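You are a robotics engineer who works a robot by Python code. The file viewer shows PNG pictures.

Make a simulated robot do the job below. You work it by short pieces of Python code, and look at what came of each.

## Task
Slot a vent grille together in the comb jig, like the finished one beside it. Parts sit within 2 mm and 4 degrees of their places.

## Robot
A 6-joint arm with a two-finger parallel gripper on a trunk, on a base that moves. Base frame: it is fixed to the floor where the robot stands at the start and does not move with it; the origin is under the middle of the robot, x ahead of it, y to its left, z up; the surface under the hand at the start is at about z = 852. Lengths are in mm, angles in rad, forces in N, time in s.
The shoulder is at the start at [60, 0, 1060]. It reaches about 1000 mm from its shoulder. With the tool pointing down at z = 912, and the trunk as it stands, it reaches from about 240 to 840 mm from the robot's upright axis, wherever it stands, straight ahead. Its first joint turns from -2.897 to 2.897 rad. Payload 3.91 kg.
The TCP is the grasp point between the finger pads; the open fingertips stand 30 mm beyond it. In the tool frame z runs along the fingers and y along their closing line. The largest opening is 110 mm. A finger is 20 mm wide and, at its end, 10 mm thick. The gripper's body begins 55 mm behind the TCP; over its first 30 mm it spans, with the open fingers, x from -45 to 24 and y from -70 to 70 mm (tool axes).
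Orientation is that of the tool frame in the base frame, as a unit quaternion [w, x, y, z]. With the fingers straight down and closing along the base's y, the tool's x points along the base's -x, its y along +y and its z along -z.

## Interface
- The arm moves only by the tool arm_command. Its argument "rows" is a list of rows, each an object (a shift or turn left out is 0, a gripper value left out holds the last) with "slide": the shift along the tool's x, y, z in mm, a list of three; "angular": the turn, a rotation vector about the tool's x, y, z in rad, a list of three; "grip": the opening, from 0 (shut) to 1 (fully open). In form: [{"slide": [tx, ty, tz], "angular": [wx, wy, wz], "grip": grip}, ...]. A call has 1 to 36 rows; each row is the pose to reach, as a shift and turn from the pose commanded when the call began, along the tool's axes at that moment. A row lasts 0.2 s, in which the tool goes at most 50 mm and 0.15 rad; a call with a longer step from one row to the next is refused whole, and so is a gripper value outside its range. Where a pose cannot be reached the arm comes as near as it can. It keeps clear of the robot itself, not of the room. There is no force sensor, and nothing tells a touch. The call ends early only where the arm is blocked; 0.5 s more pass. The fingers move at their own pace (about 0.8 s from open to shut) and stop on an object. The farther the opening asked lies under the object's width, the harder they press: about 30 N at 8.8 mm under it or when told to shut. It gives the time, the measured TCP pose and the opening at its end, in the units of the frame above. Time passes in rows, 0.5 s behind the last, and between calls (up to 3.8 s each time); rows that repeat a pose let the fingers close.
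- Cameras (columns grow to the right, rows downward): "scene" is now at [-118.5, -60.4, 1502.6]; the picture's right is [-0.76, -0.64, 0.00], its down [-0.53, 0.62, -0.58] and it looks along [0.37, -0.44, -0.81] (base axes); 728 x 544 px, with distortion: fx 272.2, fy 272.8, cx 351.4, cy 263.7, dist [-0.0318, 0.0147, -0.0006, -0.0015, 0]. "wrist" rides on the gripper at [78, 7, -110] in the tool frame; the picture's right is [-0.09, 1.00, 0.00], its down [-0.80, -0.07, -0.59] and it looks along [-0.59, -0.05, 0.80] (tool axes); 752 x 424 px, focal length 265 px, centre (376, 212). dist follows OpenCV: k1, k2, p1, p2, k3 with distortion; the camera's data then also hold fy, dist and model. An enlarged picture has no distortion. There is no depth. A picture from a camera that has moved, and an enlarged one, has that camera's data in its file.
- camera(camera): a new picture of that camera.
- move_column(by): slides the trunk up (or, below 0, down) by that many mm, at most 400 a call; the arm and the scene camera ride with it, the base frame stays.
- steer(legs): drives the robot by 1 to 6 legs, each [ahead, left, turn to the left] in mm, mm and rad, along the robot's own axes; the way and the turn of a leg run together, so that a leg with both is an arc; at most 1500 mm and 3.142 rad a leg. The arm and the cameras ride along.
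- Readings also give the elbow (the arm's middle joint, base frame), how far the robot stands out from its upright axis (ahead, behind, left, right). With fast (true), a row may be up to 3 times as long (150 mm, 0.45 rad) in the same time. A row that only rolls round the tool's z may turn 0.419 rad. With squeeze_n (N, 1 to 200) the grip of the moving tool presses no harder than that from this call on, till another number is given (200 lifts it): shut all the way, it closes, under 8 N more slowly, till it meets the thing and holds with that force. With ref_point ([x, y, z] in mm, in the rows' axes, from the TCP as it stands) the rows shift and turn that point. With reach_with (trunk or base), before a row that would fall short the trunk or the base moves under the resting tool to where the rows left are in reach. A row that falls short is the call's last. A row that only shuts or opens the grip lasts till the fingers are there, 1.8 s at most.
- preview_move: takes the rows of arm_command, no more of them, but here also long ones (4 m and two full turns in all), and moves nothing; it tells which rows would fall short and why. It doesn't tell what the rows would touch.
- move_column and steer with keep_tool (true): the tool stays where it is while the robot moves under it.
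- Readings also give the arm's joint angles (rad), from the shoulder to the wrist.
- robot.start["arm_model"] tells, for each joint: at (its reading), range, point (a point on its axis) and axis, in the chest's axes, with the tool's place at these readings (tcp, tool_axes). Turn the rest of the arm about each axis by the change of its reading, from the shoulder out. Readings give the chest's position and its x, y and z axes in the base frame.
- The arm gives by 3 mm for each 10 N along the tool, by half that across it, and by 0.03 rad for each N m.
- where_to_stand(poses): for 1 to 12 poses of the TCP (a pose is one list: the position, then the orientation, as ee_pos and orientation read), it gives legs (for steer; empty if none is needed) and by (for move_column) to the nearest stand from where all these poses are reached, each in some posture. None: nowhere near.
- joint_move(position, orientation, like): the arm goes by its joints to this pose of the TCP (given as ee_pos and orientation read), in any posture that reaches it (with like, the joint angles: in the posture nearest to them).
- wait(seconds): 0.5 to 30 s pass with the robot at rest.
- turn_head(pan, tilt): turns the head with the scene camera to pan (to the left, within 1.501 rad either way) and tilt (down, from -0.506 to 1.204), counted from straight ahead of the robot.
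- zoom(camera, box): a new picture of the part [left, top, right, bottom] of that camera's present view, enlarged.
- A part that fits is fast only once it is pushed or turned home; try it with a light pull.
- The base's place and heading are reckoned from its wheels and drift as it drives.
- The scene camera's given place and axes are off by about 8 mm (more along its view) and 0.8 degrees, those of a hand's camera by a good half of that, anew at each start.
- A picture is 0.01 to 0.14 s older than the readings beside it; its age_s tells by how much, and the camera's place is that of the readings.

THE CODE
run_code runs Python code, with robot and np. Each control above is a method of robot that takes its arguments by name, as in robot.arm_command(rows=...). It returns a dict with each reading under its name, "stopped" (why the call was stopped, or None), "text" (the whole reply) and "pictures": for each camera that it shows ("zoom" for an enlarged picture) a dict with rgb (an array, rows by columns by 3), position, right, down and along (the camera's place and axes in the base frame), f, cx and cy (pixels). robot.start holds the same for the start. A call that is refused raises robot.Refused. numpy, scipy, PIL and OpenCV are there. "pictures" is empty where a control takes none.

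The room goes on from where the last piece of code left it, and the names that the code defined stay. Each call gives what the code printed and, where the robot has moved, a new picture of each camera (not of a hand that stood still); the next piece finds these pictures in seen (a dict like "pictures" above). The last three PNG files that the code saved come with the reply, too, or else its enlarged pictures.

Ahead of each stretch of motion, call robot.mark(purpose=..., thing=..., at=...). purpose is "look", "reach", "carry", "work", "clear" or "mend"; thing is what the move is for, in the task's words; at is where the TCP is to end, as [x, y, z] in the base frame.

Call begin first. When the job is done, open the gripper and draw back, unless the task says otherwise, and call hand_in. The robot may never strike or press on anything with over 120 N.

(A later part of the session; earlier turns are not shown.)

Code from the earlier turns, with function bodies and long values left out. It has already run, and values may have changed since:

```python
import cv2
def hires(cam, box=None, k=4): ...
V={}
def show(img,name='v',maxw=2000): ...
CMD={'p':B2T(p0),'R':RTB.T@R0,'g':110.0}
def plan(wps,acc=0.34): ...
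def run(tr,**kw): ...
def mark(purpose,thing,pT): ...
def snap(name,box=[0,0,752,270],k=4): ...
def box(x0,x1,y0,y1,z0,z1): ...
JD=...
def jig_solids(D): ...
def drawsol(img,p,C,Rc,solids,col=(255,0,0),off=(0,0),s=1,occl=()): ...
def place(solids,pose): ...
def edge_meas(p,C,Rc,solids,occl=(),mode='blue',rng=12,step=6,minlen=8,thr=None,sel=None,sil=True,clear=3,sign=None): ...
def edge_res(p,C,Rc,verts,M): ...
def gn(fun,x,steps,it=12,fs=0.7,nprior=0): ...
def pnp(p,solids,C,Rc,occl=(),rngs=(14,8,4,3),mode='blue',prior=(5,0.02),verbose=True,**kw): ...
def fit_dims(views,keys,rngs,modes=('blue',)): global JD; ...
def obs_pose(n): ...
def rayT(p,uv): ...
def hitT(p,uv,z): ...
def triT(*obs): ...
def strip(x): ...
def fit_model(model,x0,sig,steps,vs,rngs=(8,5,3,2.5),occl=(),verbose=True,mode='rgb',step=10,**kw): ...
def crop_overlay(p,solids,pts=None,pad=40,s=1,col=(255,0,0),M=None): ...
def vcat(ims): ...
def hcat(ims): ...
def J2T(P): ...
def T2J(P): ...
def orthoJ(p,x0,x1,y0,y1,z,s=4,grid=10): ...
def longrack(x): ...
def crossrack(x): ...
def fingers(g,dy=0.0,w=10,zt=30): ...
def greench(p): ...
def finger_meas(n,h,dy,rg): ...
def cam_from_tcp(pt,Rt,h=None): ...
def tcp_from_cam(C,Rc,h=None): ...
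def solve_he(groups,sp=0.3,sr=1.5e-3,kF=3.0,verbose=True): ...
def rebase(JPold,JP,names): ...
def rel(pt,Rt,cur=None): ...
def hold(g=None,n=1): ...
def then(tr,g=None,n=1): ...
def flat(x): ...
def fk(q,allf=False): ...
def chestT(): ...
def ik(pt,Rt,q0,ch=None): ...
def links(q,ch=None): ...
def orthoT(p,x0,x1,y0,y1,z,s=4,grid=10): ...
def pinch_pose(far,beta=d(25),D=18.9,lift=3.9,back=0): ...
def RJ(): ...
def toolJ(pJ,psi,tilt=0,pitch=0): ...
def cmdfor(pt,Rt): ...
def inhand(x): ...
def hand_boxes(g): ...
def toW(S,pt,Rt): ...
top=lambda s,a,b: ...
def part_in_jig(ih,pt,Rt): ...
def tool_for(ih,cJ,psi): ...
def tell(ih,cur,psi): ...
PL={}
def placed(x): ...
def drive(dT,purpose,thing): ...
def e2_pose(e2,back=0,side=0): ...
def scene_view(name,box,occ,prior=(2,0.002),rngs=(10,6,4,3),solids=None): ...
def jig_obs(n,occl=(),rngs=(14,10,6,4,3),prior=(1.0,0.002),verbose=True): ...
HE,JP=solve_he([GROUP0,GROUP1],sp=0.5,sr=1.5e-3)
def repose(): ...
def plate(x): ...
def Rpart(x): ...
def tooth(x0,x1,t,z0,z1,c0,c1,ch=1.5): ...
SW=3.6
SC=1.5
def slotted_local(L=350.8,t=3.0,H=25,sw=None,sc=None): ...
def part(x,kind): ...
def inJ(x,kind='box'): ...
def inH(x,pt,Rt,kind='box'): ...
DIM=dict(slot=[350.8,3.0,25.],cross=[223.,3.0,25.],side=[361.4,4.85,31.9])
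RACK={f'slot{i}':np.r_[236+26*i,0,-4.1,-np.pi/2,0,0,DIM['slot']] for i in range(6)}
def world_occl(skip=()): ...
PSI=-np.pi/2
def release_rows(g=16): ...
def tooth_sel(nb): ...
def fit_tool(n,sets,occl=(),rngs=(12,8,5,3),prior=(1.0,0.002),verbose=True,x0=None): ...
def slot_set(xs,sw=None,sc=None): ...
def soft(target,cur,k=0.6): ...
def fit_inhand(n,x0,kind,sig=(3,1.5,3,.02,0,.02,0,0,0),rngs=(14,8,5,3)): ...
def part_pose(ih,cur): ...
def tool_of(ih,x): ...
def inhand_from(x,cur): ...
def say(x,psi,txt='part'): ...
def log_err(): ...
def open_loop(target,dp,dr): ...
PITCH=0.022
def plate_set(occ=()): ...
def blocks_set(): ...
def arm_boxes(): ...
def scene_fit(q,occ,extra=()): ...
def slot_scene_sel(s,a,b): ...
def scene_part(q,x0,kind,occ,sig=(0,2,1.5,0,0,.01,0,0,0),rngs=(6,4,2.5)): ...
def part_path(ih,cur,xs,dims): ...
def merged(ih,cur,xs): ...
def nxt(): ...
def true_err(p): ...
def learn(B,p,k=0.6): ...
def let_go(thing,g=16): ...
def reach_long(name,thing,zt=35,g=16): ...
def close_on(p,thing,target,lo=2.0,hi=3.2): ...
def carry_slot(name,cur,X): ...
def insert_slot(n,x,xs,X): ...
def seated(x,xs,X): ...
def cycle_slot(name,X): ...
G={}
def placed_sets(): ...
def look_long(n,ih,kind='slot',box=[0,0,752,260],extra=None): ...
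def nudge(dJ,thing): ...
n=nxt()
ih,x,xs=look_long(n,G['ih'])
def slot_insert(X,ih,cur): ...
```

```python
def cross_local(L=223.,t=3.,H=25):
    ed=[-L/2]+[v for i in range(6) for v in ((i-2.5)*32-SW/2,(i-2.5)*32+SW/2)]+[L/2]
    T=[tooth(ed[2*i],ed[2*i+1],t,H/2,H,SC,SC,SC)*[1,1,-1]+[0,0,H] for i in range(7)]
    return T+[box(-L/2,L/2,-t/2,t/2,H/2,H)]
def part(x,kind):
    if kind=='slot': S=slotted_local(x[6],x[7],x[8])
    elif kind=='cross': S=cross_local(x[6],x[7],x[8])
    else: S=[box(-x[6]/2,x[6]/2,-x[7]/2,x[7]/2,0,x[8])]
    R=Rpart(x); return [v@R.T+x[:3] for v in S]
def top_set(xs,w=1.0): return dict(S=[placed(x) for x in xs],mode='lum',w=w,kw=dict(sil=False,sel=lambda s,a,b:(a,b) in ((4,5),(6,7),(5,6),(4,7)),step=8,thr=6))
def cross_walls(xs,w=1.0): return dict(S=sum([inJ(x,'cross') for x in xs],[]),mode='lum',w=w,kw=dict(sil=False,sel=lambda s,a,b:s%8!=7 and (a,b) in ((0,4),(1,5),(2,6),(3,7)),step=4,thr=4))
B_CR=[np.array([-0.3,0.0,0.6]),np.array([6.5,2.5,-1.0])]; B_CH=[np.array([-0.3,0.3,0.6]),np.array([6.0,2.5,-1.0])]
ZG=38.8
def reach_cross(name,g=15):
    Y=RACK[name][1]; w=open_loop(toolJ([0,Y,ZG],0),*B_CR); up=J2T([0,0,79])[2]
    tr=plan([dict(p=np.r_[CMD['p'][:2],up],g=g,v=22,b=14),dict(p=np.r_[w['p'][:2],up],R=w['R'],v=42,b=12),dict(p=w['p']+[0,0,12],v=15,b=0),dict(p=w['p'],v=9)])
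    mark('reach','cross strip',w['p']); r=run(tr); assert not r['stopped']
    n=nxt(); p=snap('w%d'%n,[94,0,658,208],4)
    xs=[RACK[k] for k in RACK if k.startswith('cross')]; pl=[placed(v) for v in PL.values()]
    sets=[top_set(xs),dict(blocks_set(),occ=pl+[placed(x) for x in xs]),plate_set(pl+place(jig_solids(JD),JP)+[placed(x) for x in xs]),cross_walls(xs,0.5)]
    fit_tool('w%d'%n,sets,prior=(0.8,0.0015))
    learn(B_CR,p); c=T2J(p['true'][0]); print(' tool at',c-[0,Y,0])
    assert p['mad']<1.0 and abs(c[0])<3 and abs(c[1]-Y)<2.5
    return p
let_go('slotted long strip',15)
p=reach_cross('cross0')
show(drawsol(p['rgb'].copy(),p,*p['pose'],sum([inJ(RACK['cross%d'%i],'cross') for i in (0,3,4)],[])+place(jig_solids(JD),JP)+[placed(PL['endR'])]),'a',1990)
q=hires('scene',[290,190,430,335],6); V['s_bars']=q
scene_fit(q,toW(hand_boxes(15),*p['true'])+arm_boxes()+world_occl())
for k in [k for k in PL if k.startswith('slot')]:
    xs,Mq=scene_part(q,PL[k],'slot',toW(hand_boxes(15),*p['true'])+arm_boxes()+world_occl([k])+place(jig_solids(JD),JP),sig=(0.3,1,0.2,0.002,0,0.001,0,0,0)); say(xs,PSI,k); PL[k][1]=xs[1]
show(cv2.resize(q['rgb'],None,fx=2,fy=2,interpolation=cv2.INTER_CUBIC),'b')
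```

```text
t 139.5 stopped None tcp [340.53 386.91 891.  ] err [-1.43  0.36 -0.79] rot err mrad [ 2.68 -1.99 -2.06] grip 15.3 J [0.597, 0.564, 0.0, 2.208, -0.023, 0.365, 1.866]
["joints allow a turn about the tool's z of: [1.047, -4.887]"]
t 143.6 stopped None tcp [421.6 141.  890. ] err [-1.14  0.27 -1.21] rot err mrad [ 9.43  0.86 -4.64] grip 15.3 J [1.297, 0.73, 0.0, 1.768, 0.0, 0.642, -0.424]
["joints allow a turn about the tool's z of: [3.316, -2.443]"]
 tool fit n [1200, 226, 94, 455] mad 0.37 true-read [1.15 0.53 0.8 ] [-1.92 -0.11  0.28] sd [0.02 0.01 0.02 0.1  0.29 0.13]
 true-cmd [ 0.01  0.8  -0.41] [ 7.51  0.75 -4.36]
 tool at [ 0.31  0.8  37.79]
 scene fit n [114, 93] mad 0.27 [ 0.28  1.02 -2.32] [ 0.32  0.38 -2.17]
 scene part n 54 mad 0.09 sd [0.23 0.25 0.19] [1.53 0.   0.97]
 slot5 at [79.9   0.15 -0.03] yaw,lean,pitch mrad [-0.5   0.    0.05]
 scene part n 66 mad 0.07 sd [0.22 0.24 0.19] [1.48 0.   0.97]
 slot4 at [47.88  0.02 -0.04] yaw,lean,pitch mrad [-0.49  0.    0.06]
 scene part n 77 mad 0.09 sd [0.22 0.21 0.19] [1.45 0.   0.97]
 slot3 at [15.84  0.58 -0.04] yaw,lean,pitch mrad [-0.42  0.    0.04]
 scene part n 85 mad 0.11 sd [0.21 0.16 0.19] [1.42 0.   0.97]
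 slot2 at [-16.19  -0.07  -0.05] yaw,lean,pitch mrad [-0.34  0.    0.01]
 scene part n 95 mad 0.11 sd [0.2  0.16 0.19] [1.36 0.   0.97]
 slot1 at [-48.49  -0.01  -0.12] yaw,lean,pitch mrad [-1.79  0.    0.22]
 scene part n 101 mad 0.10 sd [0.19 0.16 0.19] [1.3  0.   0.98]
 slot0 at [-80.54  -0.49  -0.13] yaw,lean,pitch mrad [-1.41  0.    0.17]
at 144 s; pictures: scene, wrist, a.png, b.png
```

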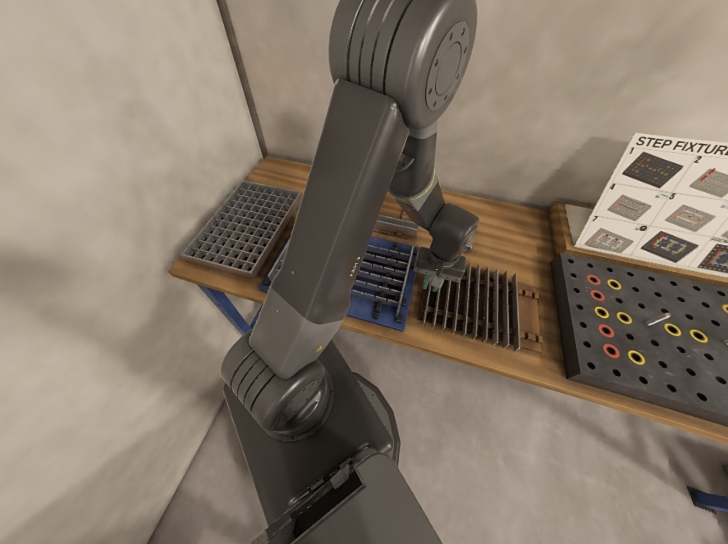

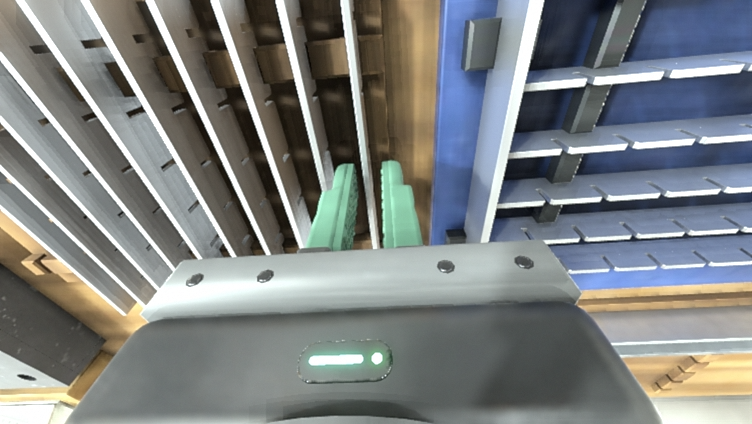

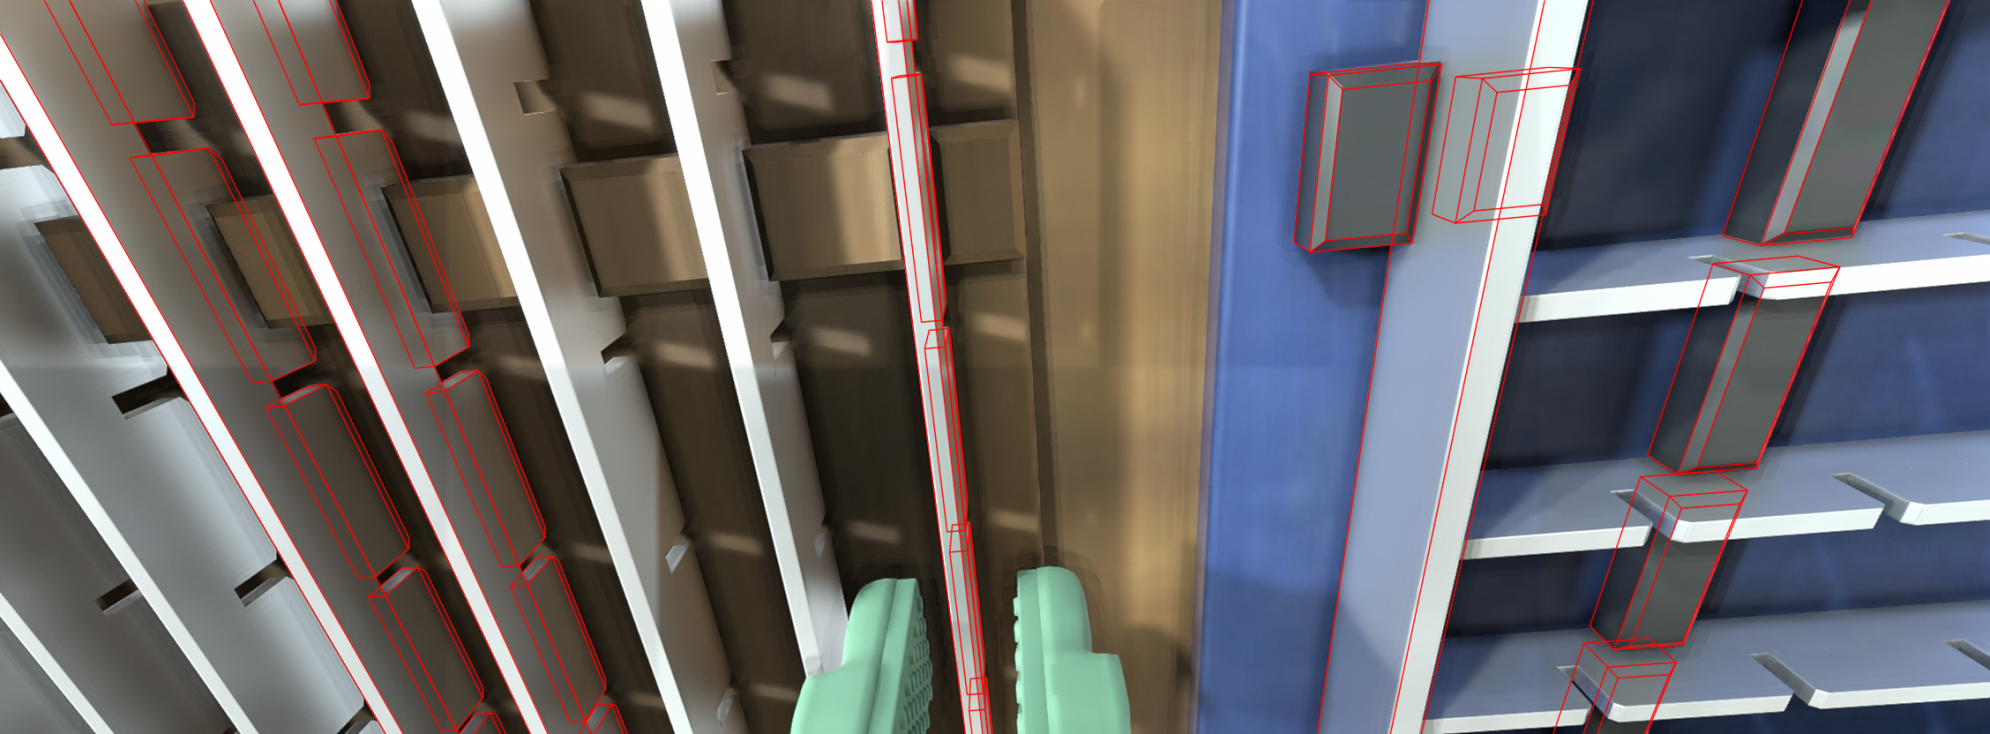

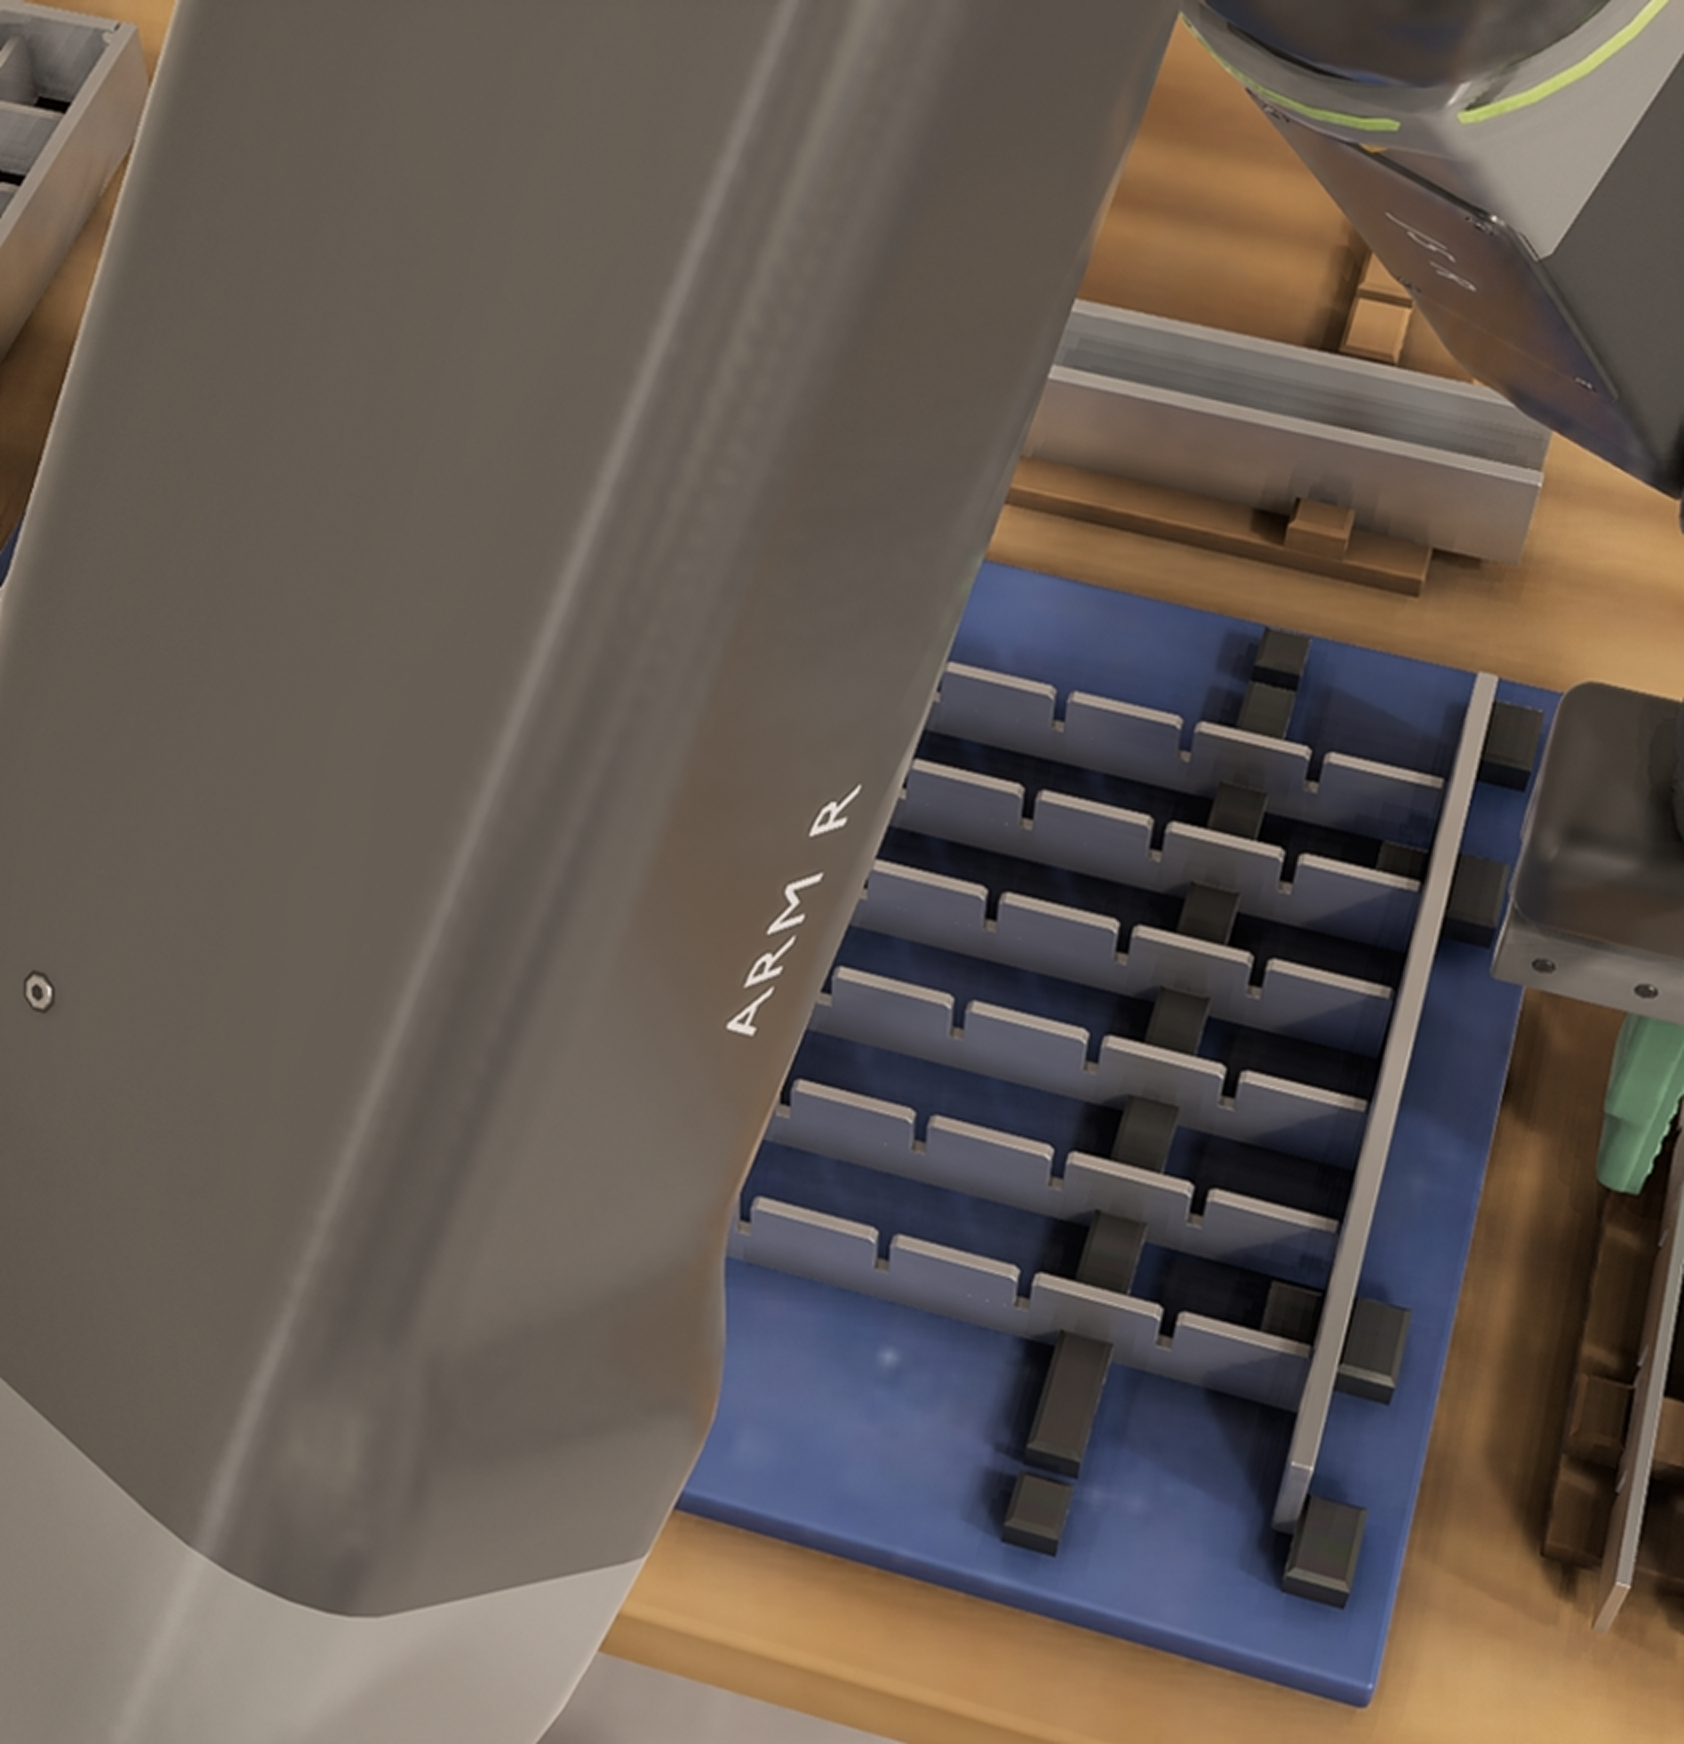

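```python
import inspect
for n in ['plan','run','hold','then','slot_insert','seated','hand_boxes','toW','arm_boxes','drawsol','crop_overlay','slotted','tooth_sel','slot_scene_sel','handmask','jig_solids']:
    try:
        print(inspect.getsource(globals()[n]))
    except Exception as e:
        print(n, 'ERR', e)
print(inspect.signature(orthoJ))
r=robot.camera(camera='wrist'); a=r['pictures']['wrist']['rgb']
r=robot.camera(camera='scene'); b=r['pictures']['scene']['rgb']
show(cv2.resize(a,None,fx=2,fy=2,interpolation=cv2.INTER_CUBIC),'a'); show(cv2.resize(b,None,fx=2,fy=2,interpolation=cv2.INTER_CUBIC),'b')
```

```text
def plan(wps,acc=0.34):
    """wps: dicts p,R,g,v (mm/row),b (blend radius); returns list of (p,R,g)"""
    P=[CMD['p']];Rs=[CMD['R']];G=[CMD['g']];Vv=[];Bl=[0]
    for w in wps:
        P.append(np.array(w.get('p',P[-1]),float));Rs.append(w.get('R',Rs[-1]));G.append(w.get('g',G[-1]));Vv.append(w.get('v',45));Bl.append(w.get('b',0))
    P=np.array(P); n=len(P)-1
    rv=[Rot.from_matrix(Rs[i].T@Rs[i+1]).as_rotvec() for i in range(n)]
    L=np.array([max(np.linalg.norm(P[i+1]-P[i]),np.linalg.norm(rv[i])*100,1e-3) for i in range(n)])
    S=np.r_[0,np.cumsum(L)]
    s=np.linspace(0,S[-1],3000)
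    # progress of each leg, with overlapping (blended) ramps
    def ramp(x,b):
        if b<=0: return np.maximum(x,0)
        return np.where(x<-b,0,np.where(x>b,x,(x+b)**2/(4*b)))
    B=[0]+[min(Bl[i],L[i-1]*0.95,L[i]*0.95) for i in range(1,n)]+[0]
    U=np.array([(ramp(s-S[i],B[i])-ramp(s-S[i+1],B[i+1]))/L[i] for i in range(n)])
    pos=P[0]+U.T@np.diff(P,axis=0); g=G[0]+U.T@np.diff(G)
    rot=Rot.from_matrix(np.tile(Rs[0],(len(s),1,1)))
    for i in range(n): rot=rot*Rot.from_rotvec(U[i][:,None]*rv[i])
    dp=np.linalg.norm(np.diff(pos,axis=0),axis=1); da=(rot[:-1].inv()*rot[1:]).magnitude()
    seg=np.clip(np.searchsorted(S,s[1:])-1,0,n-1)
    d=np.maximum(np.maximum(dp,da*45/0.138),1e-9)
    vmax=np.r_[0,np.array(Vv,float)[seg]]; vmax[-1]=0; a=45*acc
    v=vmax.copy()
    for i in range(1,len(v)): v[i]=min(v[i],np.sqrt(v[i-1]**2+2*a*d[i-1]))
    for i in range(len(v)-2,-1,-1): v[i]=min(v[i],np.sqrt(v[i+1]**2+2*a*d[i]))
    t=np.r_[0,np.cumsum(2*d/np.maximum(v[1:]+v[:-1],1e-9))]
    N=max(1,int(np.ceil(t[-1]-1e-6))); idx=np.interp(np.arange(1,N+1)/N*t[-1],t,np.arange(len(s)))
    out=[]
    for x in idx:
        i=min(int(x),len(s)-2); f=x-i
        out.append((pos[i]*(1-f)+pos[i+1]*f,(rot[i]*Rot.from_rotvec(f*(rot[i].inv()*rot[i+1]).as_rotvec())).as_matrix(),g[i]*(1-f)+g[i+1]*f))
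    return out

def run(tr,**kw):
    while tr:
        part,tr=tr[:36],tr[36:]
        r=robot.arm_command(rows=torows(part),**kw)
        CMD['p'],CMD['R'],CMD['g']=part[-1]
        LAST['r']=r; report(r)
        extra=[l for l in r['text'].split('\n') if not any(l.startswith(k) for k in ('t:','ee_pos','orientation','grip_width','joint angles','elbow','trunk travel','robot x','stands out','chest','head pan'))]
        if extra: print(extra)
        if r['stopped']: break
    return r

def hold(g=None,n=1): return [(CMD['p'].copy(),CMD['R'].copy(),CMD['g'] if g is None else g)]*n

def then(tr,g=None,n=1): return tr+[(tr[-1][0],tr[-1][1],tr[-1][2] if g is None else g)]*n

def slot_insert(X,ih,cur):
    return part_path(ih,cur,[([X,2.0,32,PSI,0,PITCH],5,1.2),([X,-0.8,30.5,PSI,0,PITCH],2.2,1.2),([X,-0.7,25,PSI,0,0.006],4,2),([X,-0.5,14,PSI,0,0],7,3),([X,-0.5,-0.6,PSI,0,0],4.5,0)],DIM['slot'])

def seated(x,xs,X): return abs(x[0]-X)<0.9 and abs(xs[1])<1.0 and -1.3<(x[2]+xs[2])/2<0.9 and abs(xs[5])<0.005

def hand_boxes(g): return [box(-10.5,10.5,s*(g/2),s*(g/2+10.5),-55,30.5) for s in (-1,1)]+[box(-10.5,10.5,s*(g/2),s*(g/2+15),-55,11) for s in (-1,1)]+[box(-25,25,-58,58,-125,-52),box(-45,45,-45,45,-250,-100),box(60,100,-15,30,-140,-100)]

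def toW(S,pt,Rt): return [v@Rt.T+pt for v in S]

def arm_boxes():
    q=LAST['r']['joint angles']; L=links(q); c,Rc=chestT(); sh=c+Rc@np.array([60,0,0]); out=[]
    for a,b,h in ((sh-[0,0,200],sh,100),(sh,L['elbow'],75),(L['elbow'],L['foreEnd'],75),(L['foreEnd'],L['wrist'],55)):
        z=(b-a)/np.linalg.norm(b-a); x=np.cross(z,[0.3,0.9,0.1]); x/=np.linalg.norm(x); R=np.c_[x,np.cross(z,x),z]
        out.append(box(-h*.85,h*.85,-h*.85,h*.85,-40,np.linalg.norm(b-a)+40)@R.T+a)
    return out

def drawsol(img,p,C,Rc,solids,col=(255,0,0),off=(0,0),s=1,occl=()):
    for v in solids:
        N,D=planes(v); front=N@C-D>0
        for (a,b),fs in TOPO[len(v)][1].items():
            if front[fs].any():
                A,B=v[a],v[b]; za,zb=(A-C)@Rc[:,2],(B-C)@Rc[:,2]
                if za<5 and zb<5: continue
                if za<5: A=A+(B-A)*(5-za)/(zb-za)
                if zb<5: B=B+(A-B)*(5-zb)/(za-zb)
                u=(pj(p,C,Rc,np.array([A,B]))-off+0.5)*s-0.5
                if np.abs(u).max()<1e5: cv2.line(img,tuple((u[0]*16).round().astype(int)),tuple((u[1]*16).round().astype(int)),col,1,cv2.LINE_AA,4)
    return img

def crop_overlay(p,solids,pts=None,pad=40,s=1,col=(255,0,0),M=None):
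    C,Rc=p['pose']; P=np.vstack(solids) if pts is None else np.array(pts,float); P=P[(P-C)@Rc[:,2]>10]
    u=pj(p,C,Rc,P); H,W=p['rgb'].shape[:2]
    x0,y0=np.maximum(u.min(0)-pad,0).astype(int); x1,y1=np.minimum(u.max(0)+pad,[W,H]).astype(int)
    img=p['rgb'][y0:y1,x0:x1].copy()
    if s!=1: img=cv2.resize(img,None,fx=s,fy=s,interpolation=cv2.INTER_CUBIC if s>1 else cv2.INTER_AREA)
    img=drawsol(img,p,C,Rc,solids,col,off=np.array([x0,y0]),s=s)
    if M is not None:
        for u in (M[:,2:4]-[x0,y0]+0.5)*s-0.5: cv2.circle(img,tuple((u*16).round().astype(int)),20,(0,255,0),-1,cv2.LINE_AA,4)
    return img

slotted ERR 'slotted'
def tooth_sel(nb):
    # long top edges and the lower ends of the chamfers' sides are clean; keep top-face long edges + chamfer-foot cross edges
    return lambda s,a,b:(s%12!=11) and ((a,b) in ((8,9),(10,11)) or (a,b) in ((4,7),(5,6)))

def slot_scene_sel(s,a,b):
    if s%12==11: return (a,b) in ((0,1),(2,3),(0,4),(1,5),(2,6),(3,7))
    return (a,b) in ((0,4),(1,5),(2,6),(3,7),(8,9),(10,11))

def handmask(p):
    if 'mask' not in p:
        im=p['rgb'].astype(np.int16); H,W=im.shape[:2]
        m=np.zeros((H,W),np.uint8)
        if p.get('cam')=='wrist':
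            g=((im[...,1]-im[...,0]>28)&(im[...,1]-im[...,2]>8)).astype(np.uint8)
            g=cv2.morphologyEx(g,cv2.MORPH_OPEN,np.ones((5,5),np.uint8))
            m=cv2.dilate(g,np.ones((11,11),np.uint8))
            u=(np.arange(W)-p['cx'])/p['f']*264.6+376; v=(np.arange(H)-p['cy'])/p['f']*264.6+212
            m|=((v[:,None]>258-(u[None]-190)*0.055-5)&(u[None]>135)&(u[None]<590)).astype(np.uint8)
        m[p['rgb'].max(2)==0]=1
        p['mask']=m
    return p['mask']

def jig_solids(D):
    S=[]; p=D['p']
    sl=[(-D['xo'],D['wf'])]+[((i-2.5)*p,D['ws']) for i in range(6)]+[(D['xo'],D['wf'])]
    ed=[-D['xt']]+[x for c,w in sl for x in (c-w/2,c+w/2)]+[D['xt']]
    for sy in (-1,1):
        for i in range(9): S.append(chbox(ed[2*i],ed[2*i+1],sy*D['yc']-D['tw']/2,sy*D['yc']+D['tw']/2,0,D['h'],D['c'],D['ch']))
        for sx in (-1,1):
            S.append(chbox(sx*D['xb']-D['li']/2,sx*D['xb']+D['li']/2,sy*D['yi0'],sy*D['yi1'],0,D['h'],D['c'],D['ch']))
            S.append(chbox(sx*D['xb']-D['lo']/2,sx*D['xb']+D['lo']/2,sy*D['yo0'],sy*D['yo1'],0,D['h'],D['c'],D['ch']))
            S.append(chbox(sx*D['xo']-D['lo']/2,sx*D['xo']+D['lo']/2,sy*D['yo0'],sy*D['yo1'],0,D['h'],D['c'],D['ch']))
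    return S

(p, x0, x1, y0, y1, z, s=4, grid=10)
at 144 s; pictures: a.png, b.png
```

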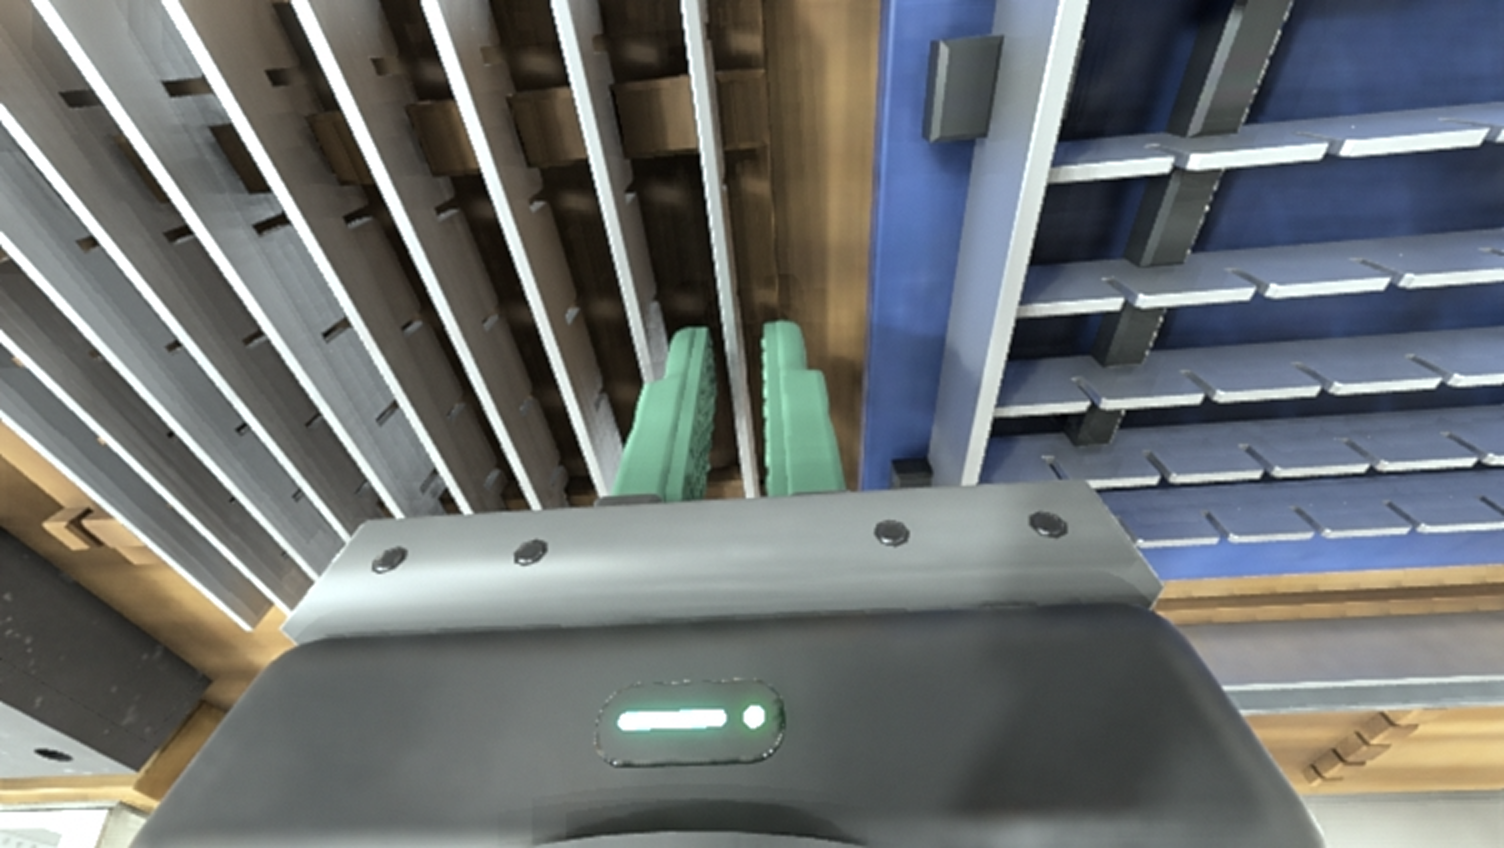

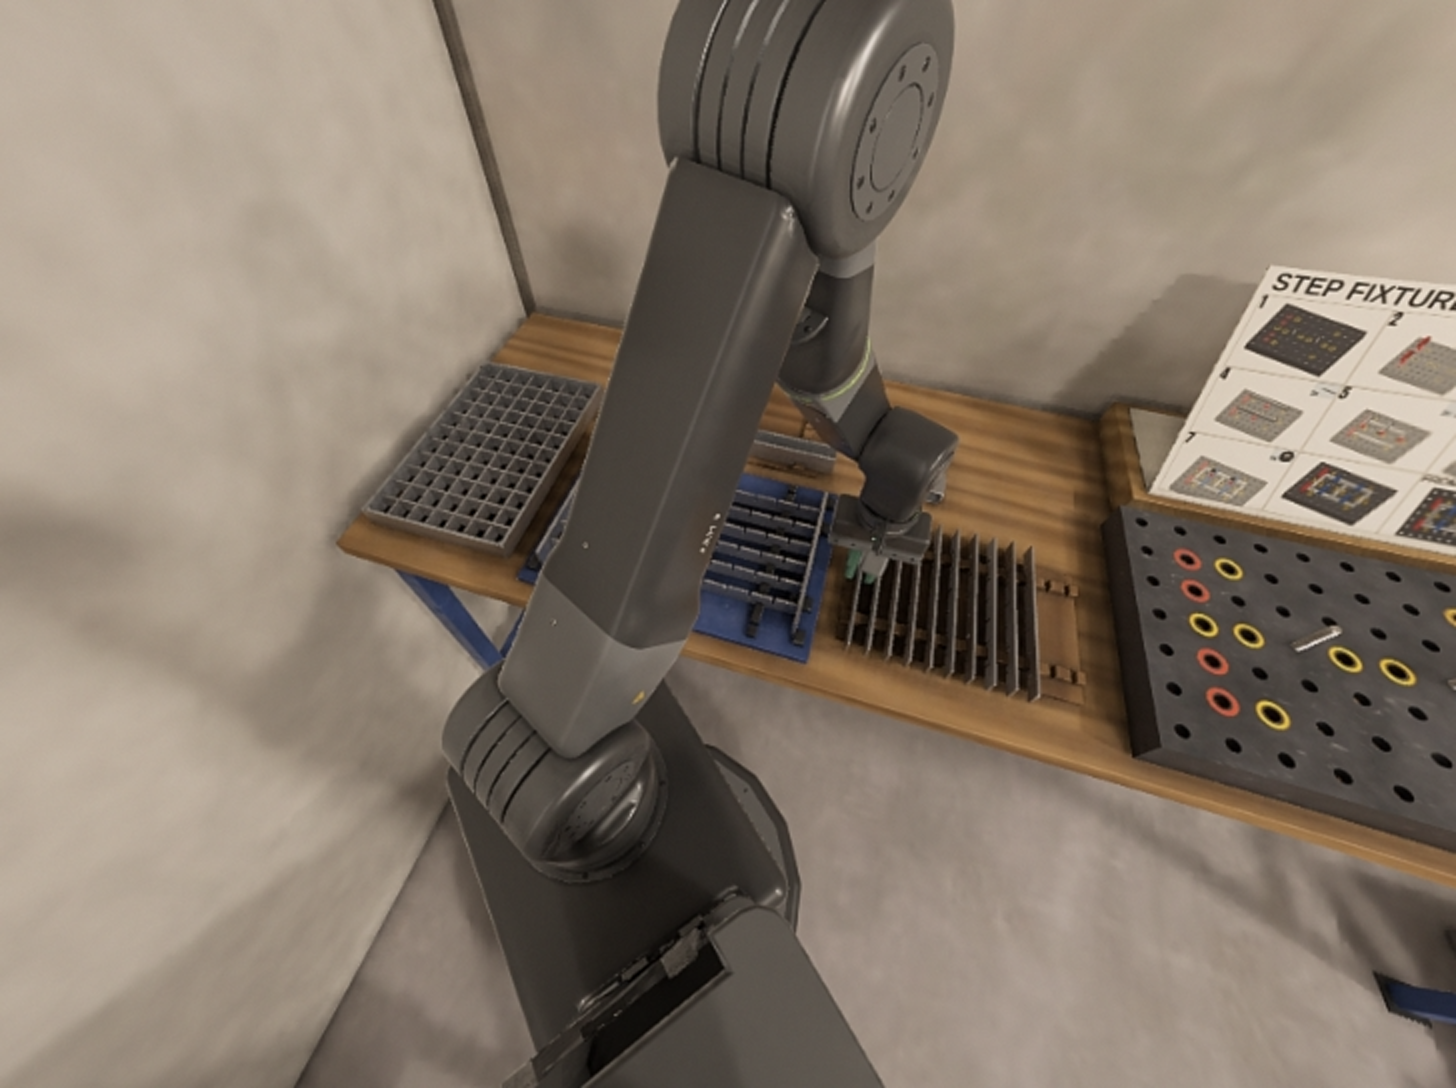

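```python
def carry_cross(name,cur,Y,zb=29):
    g0=inhand_from(RACK[name],cur); g0[1]=0.1; g0[3]=0.001; g0[4]=0; say(g0,0,'in hand guess')
    hov=np.r_[0,Y,zb,0,0,0,DIM['cross']]; w=open_loop(tool_of(g0,hov),*B_CH)
    up=J2T([0,0,ZG+4.2+44])[2]
    tr=plan([dict(p=np.r_[CMD['p'][:2],up],v=20,b=16),dict(p=np.r_[w['p'][:2],up],R=w['R'],v=42,b=10),dict(p=w['p'],v=9)])
    RACK.pop(name); mark('carry','cross strip',w['p']); r=run(tr); assert not r['stopped'] and r['grip_width']>1.8
    return g0
print(T2J(p['true'][0]), CMD)
cur=close_on(p,'cross strip',J2T([0,RACK['cross0'][1],ZG]))
g0=carry_cross('cross0',cur,144)
n=nxt(); nm='w%d'%n; p=snap(nm,[94,0,658,260],4); show(p['rgb'],'a')
q=hires('scene',[260,190,400,335],6); V['s%d'%n]=q; show(q['rgb'],'b')
```

```text
[   0.31 -246.65   37.79] {'p': array([422.74, 140.73, 891.21]), 'R': array([[-1.  , -0.  ,  0.  ],
       [-0.  ,  1.  , -0.01],
       [-0.  , -0.01, -1.  ]]), 'g': np.float64(15.0)}
t 144.8 stopped None tcp [422.05 140.76 889.8 ] err [-0.69  0.03 -1.41] rot err mrad [ 8.58  2.67 -4.65] grip 2.2 J [1.295, 0.731, 0.0, 1.766, -0.002, 0.642, -0.422]
["joints allow a turn about the tool's z of: [3.316, -2.443]"]
 in hand guess at [ -0.33   0.1  -41.99] yaw,lean,pitch mrad [1.   0.   1.74]
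t 148.5 stopped None tcp [420.69 532.11 923.6 ] err [-0.86  0.27  1.01] rot err mrad [ 8.07  4.41 -3.65] grip 2.2 J [0.3, 0.604, 0.0, 1.868, 0.0, 0.668, 0.572]
["joints allow a turn about the tool's z of: [2.443, -3.491]"]
at 148 s; pictures: scene, wrist, a.png, b.png
```

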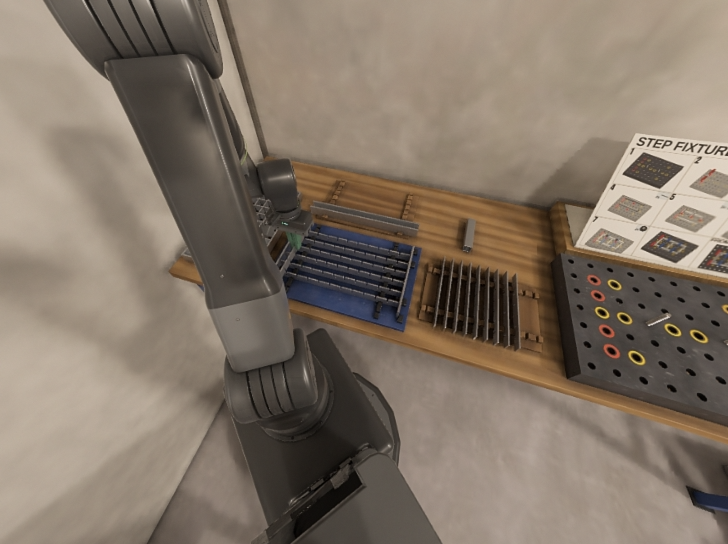

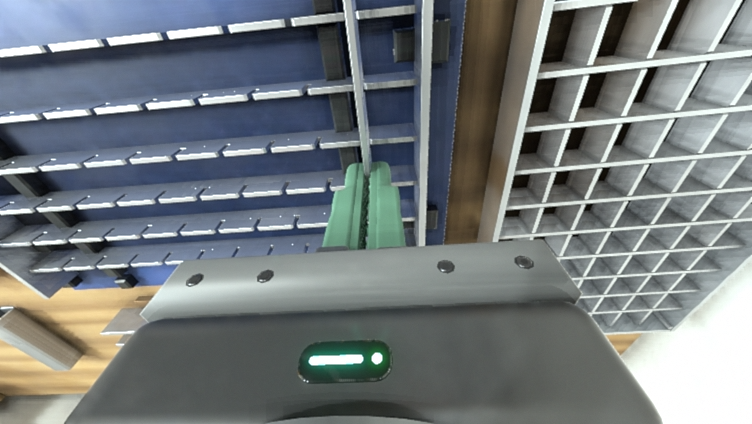

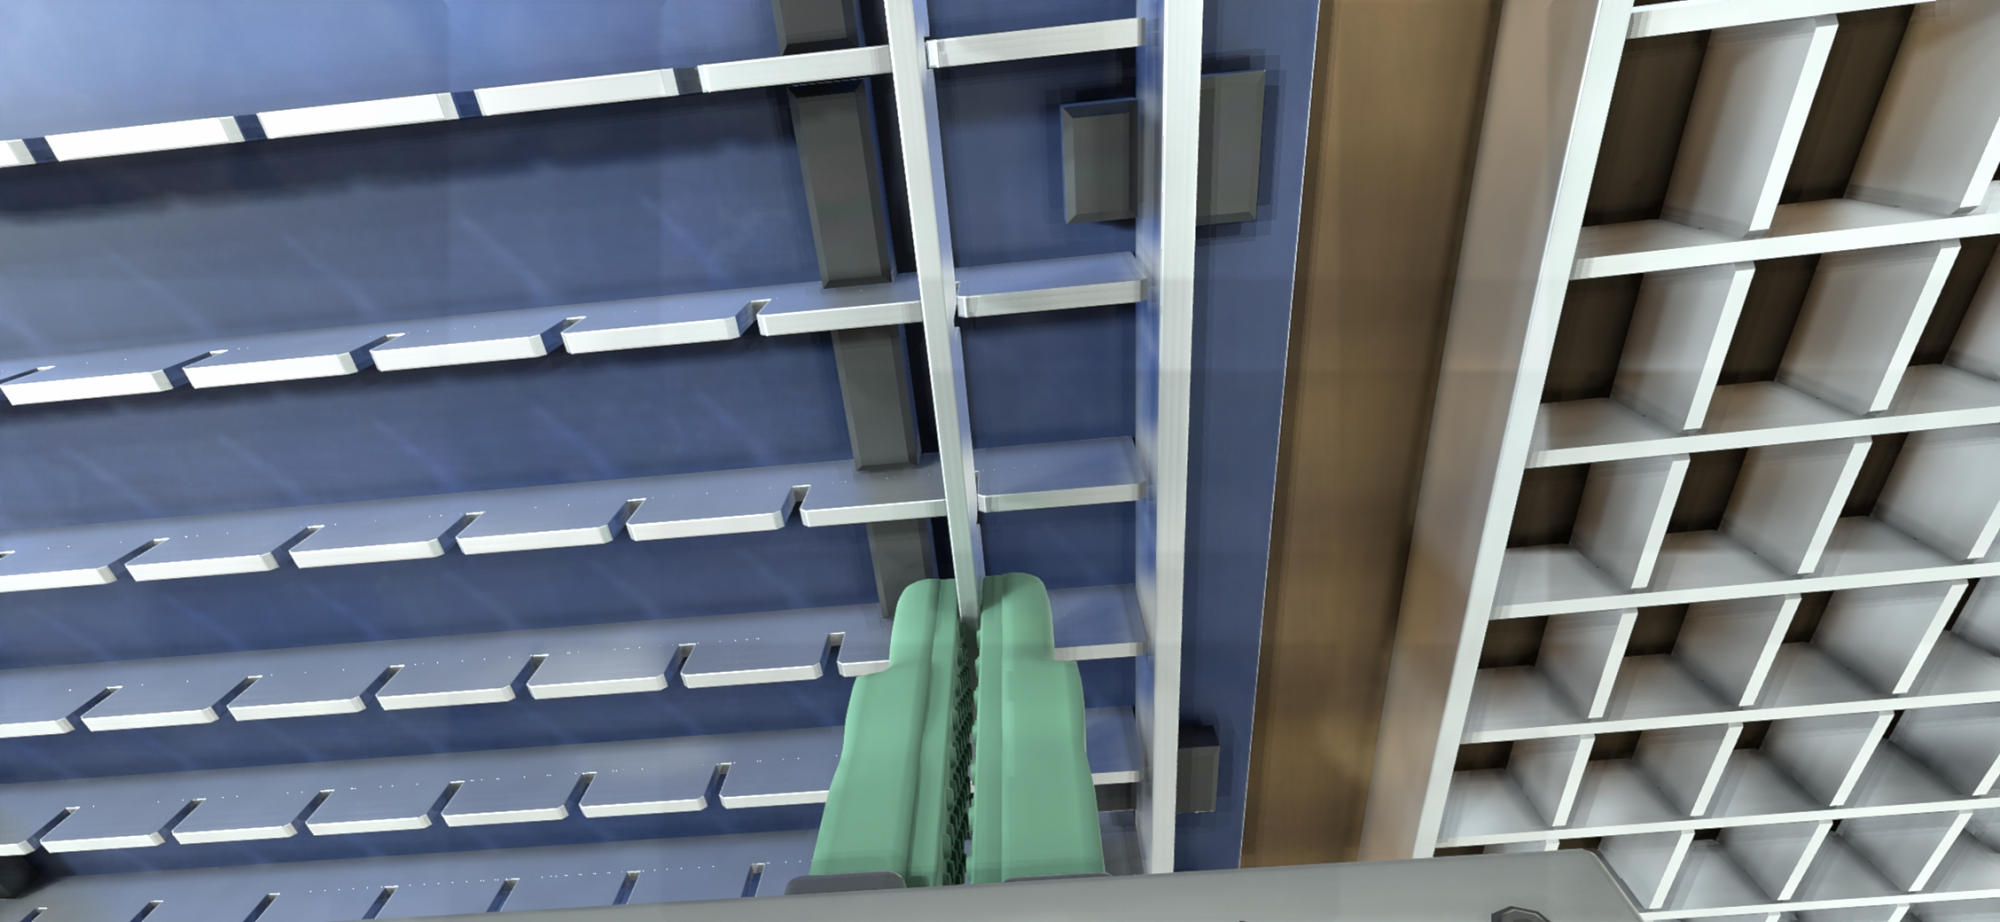

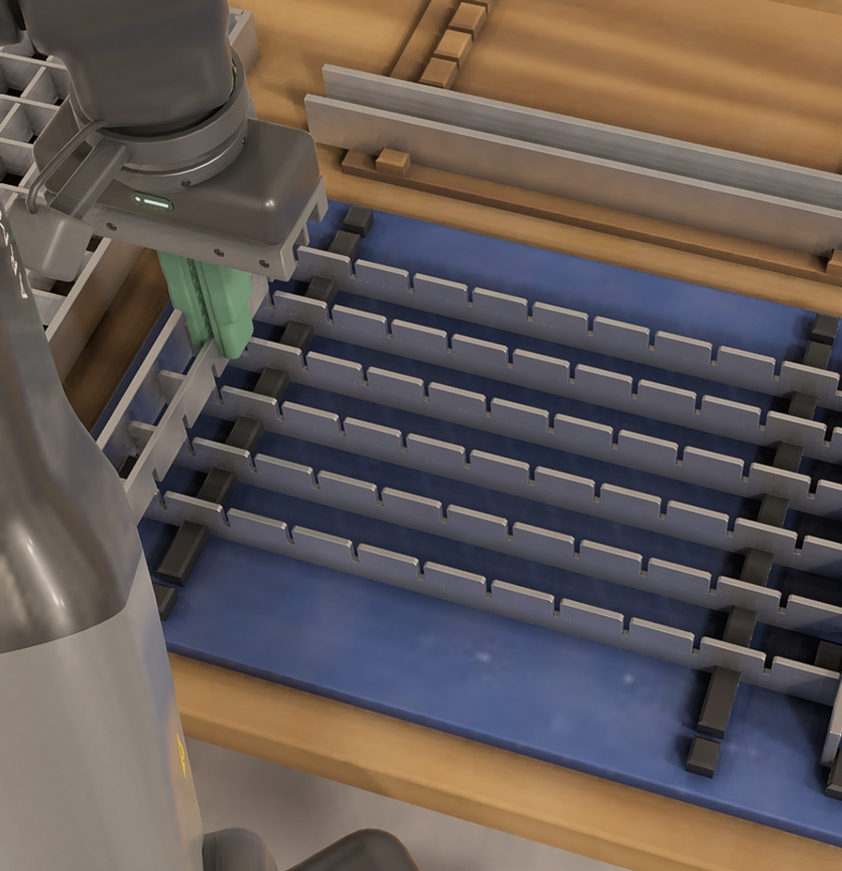

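```python
def fit_cross(n,ih,q=None,show_=True):
    nm='w%d'%n; p=V[nm]
    ih,M,pp=fit_inhand(nm,ih,'box',sig=(0,1.5,0,.02,0,0,0,0,0),rngs=(8,5,3))
    hp=inH(ih,*p['tcp']); sides=[placed(RACK[k]) for k in RACK if k.startswith('side')]
    pl=[placed(v) for v in PL.values()]; cr=[v for k,v in PL.items() if k.startswith('cross')]
    ends=[PL['endL'],PL['endR']]
    sl=slot_set([v for k,v in PL.items() if k.startswith('slot')]); sl.update(w=0.6,occ=[placed(x) for x in cr+ends])
    sets=[plate_set(pl+place(jig_solids(JD),JP)),dict(blocks_set(),occ=pl),sl,top_set(ends,0.4)]
    if cr: sets.append(dict(top_set(cr,0.4),occ=[placed(x) for x in ends]))
    fit_tool(nm,sets,occl=hp+sides)
    x=part_pose(ih,p['true']); say(x,0,'wrist: strip')
    return ih,x
ih,x=fit_cross(n,g0)
print(true_err(p))
img=crop_overlay(p,inJ(x,'cross')+slot_set([v for k,v in PL.items() if k.startswith('slot')])['S'],pts=J2T(np.array([[-90,110,25],[-90,180,25],[20,110,25],[20,180,25]],float)),s=1.8,pad=10); show(img,'a')
occ=toW(hand_boxes(3),*p['true'])+arm_boxes()
scene_fit(q,occ+world_occl()+inJ(x))
img=crop_overlay(q,inJ(x,'cross'),s=3.5,pad=30); img0=crop_overlay(q,[],pts=np.vstack(inJ(x,'cross')),s=3.5,pad=30); show(hcat([img,img0]),'b')
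```

```text
in hand [ -0.33  -0.02 -41.99] yaw,lean,pitch [1.99 0.   1.74] n 335 mad 0.31 sd [0.   0.02 0.  ] [0.34 0.   0.  ]
 tool fit n [118, 215, 1885, 236] mad 0.35 true-read [ 0.86  0.13 -1.  ] [-0.52 -0.06 -0.58] sd [0.02 0.02 0.03 0.27 0.43 0.12]
 wrist: strip at [  0.22 144.05  28.41] yaw,lean,pitch mrad [-2.23  1.56  1.86]
(array([-0.01,  0.4 ,  0.01]), array([ 7.56,  4.35, -4.23]))
 scene fit n [94, 119] mad 0.13 [-0.19  1.28 -1.6 ] [ 0.57  1.3  -1.41]
at 148 s; pictures: a.png, b.png
```

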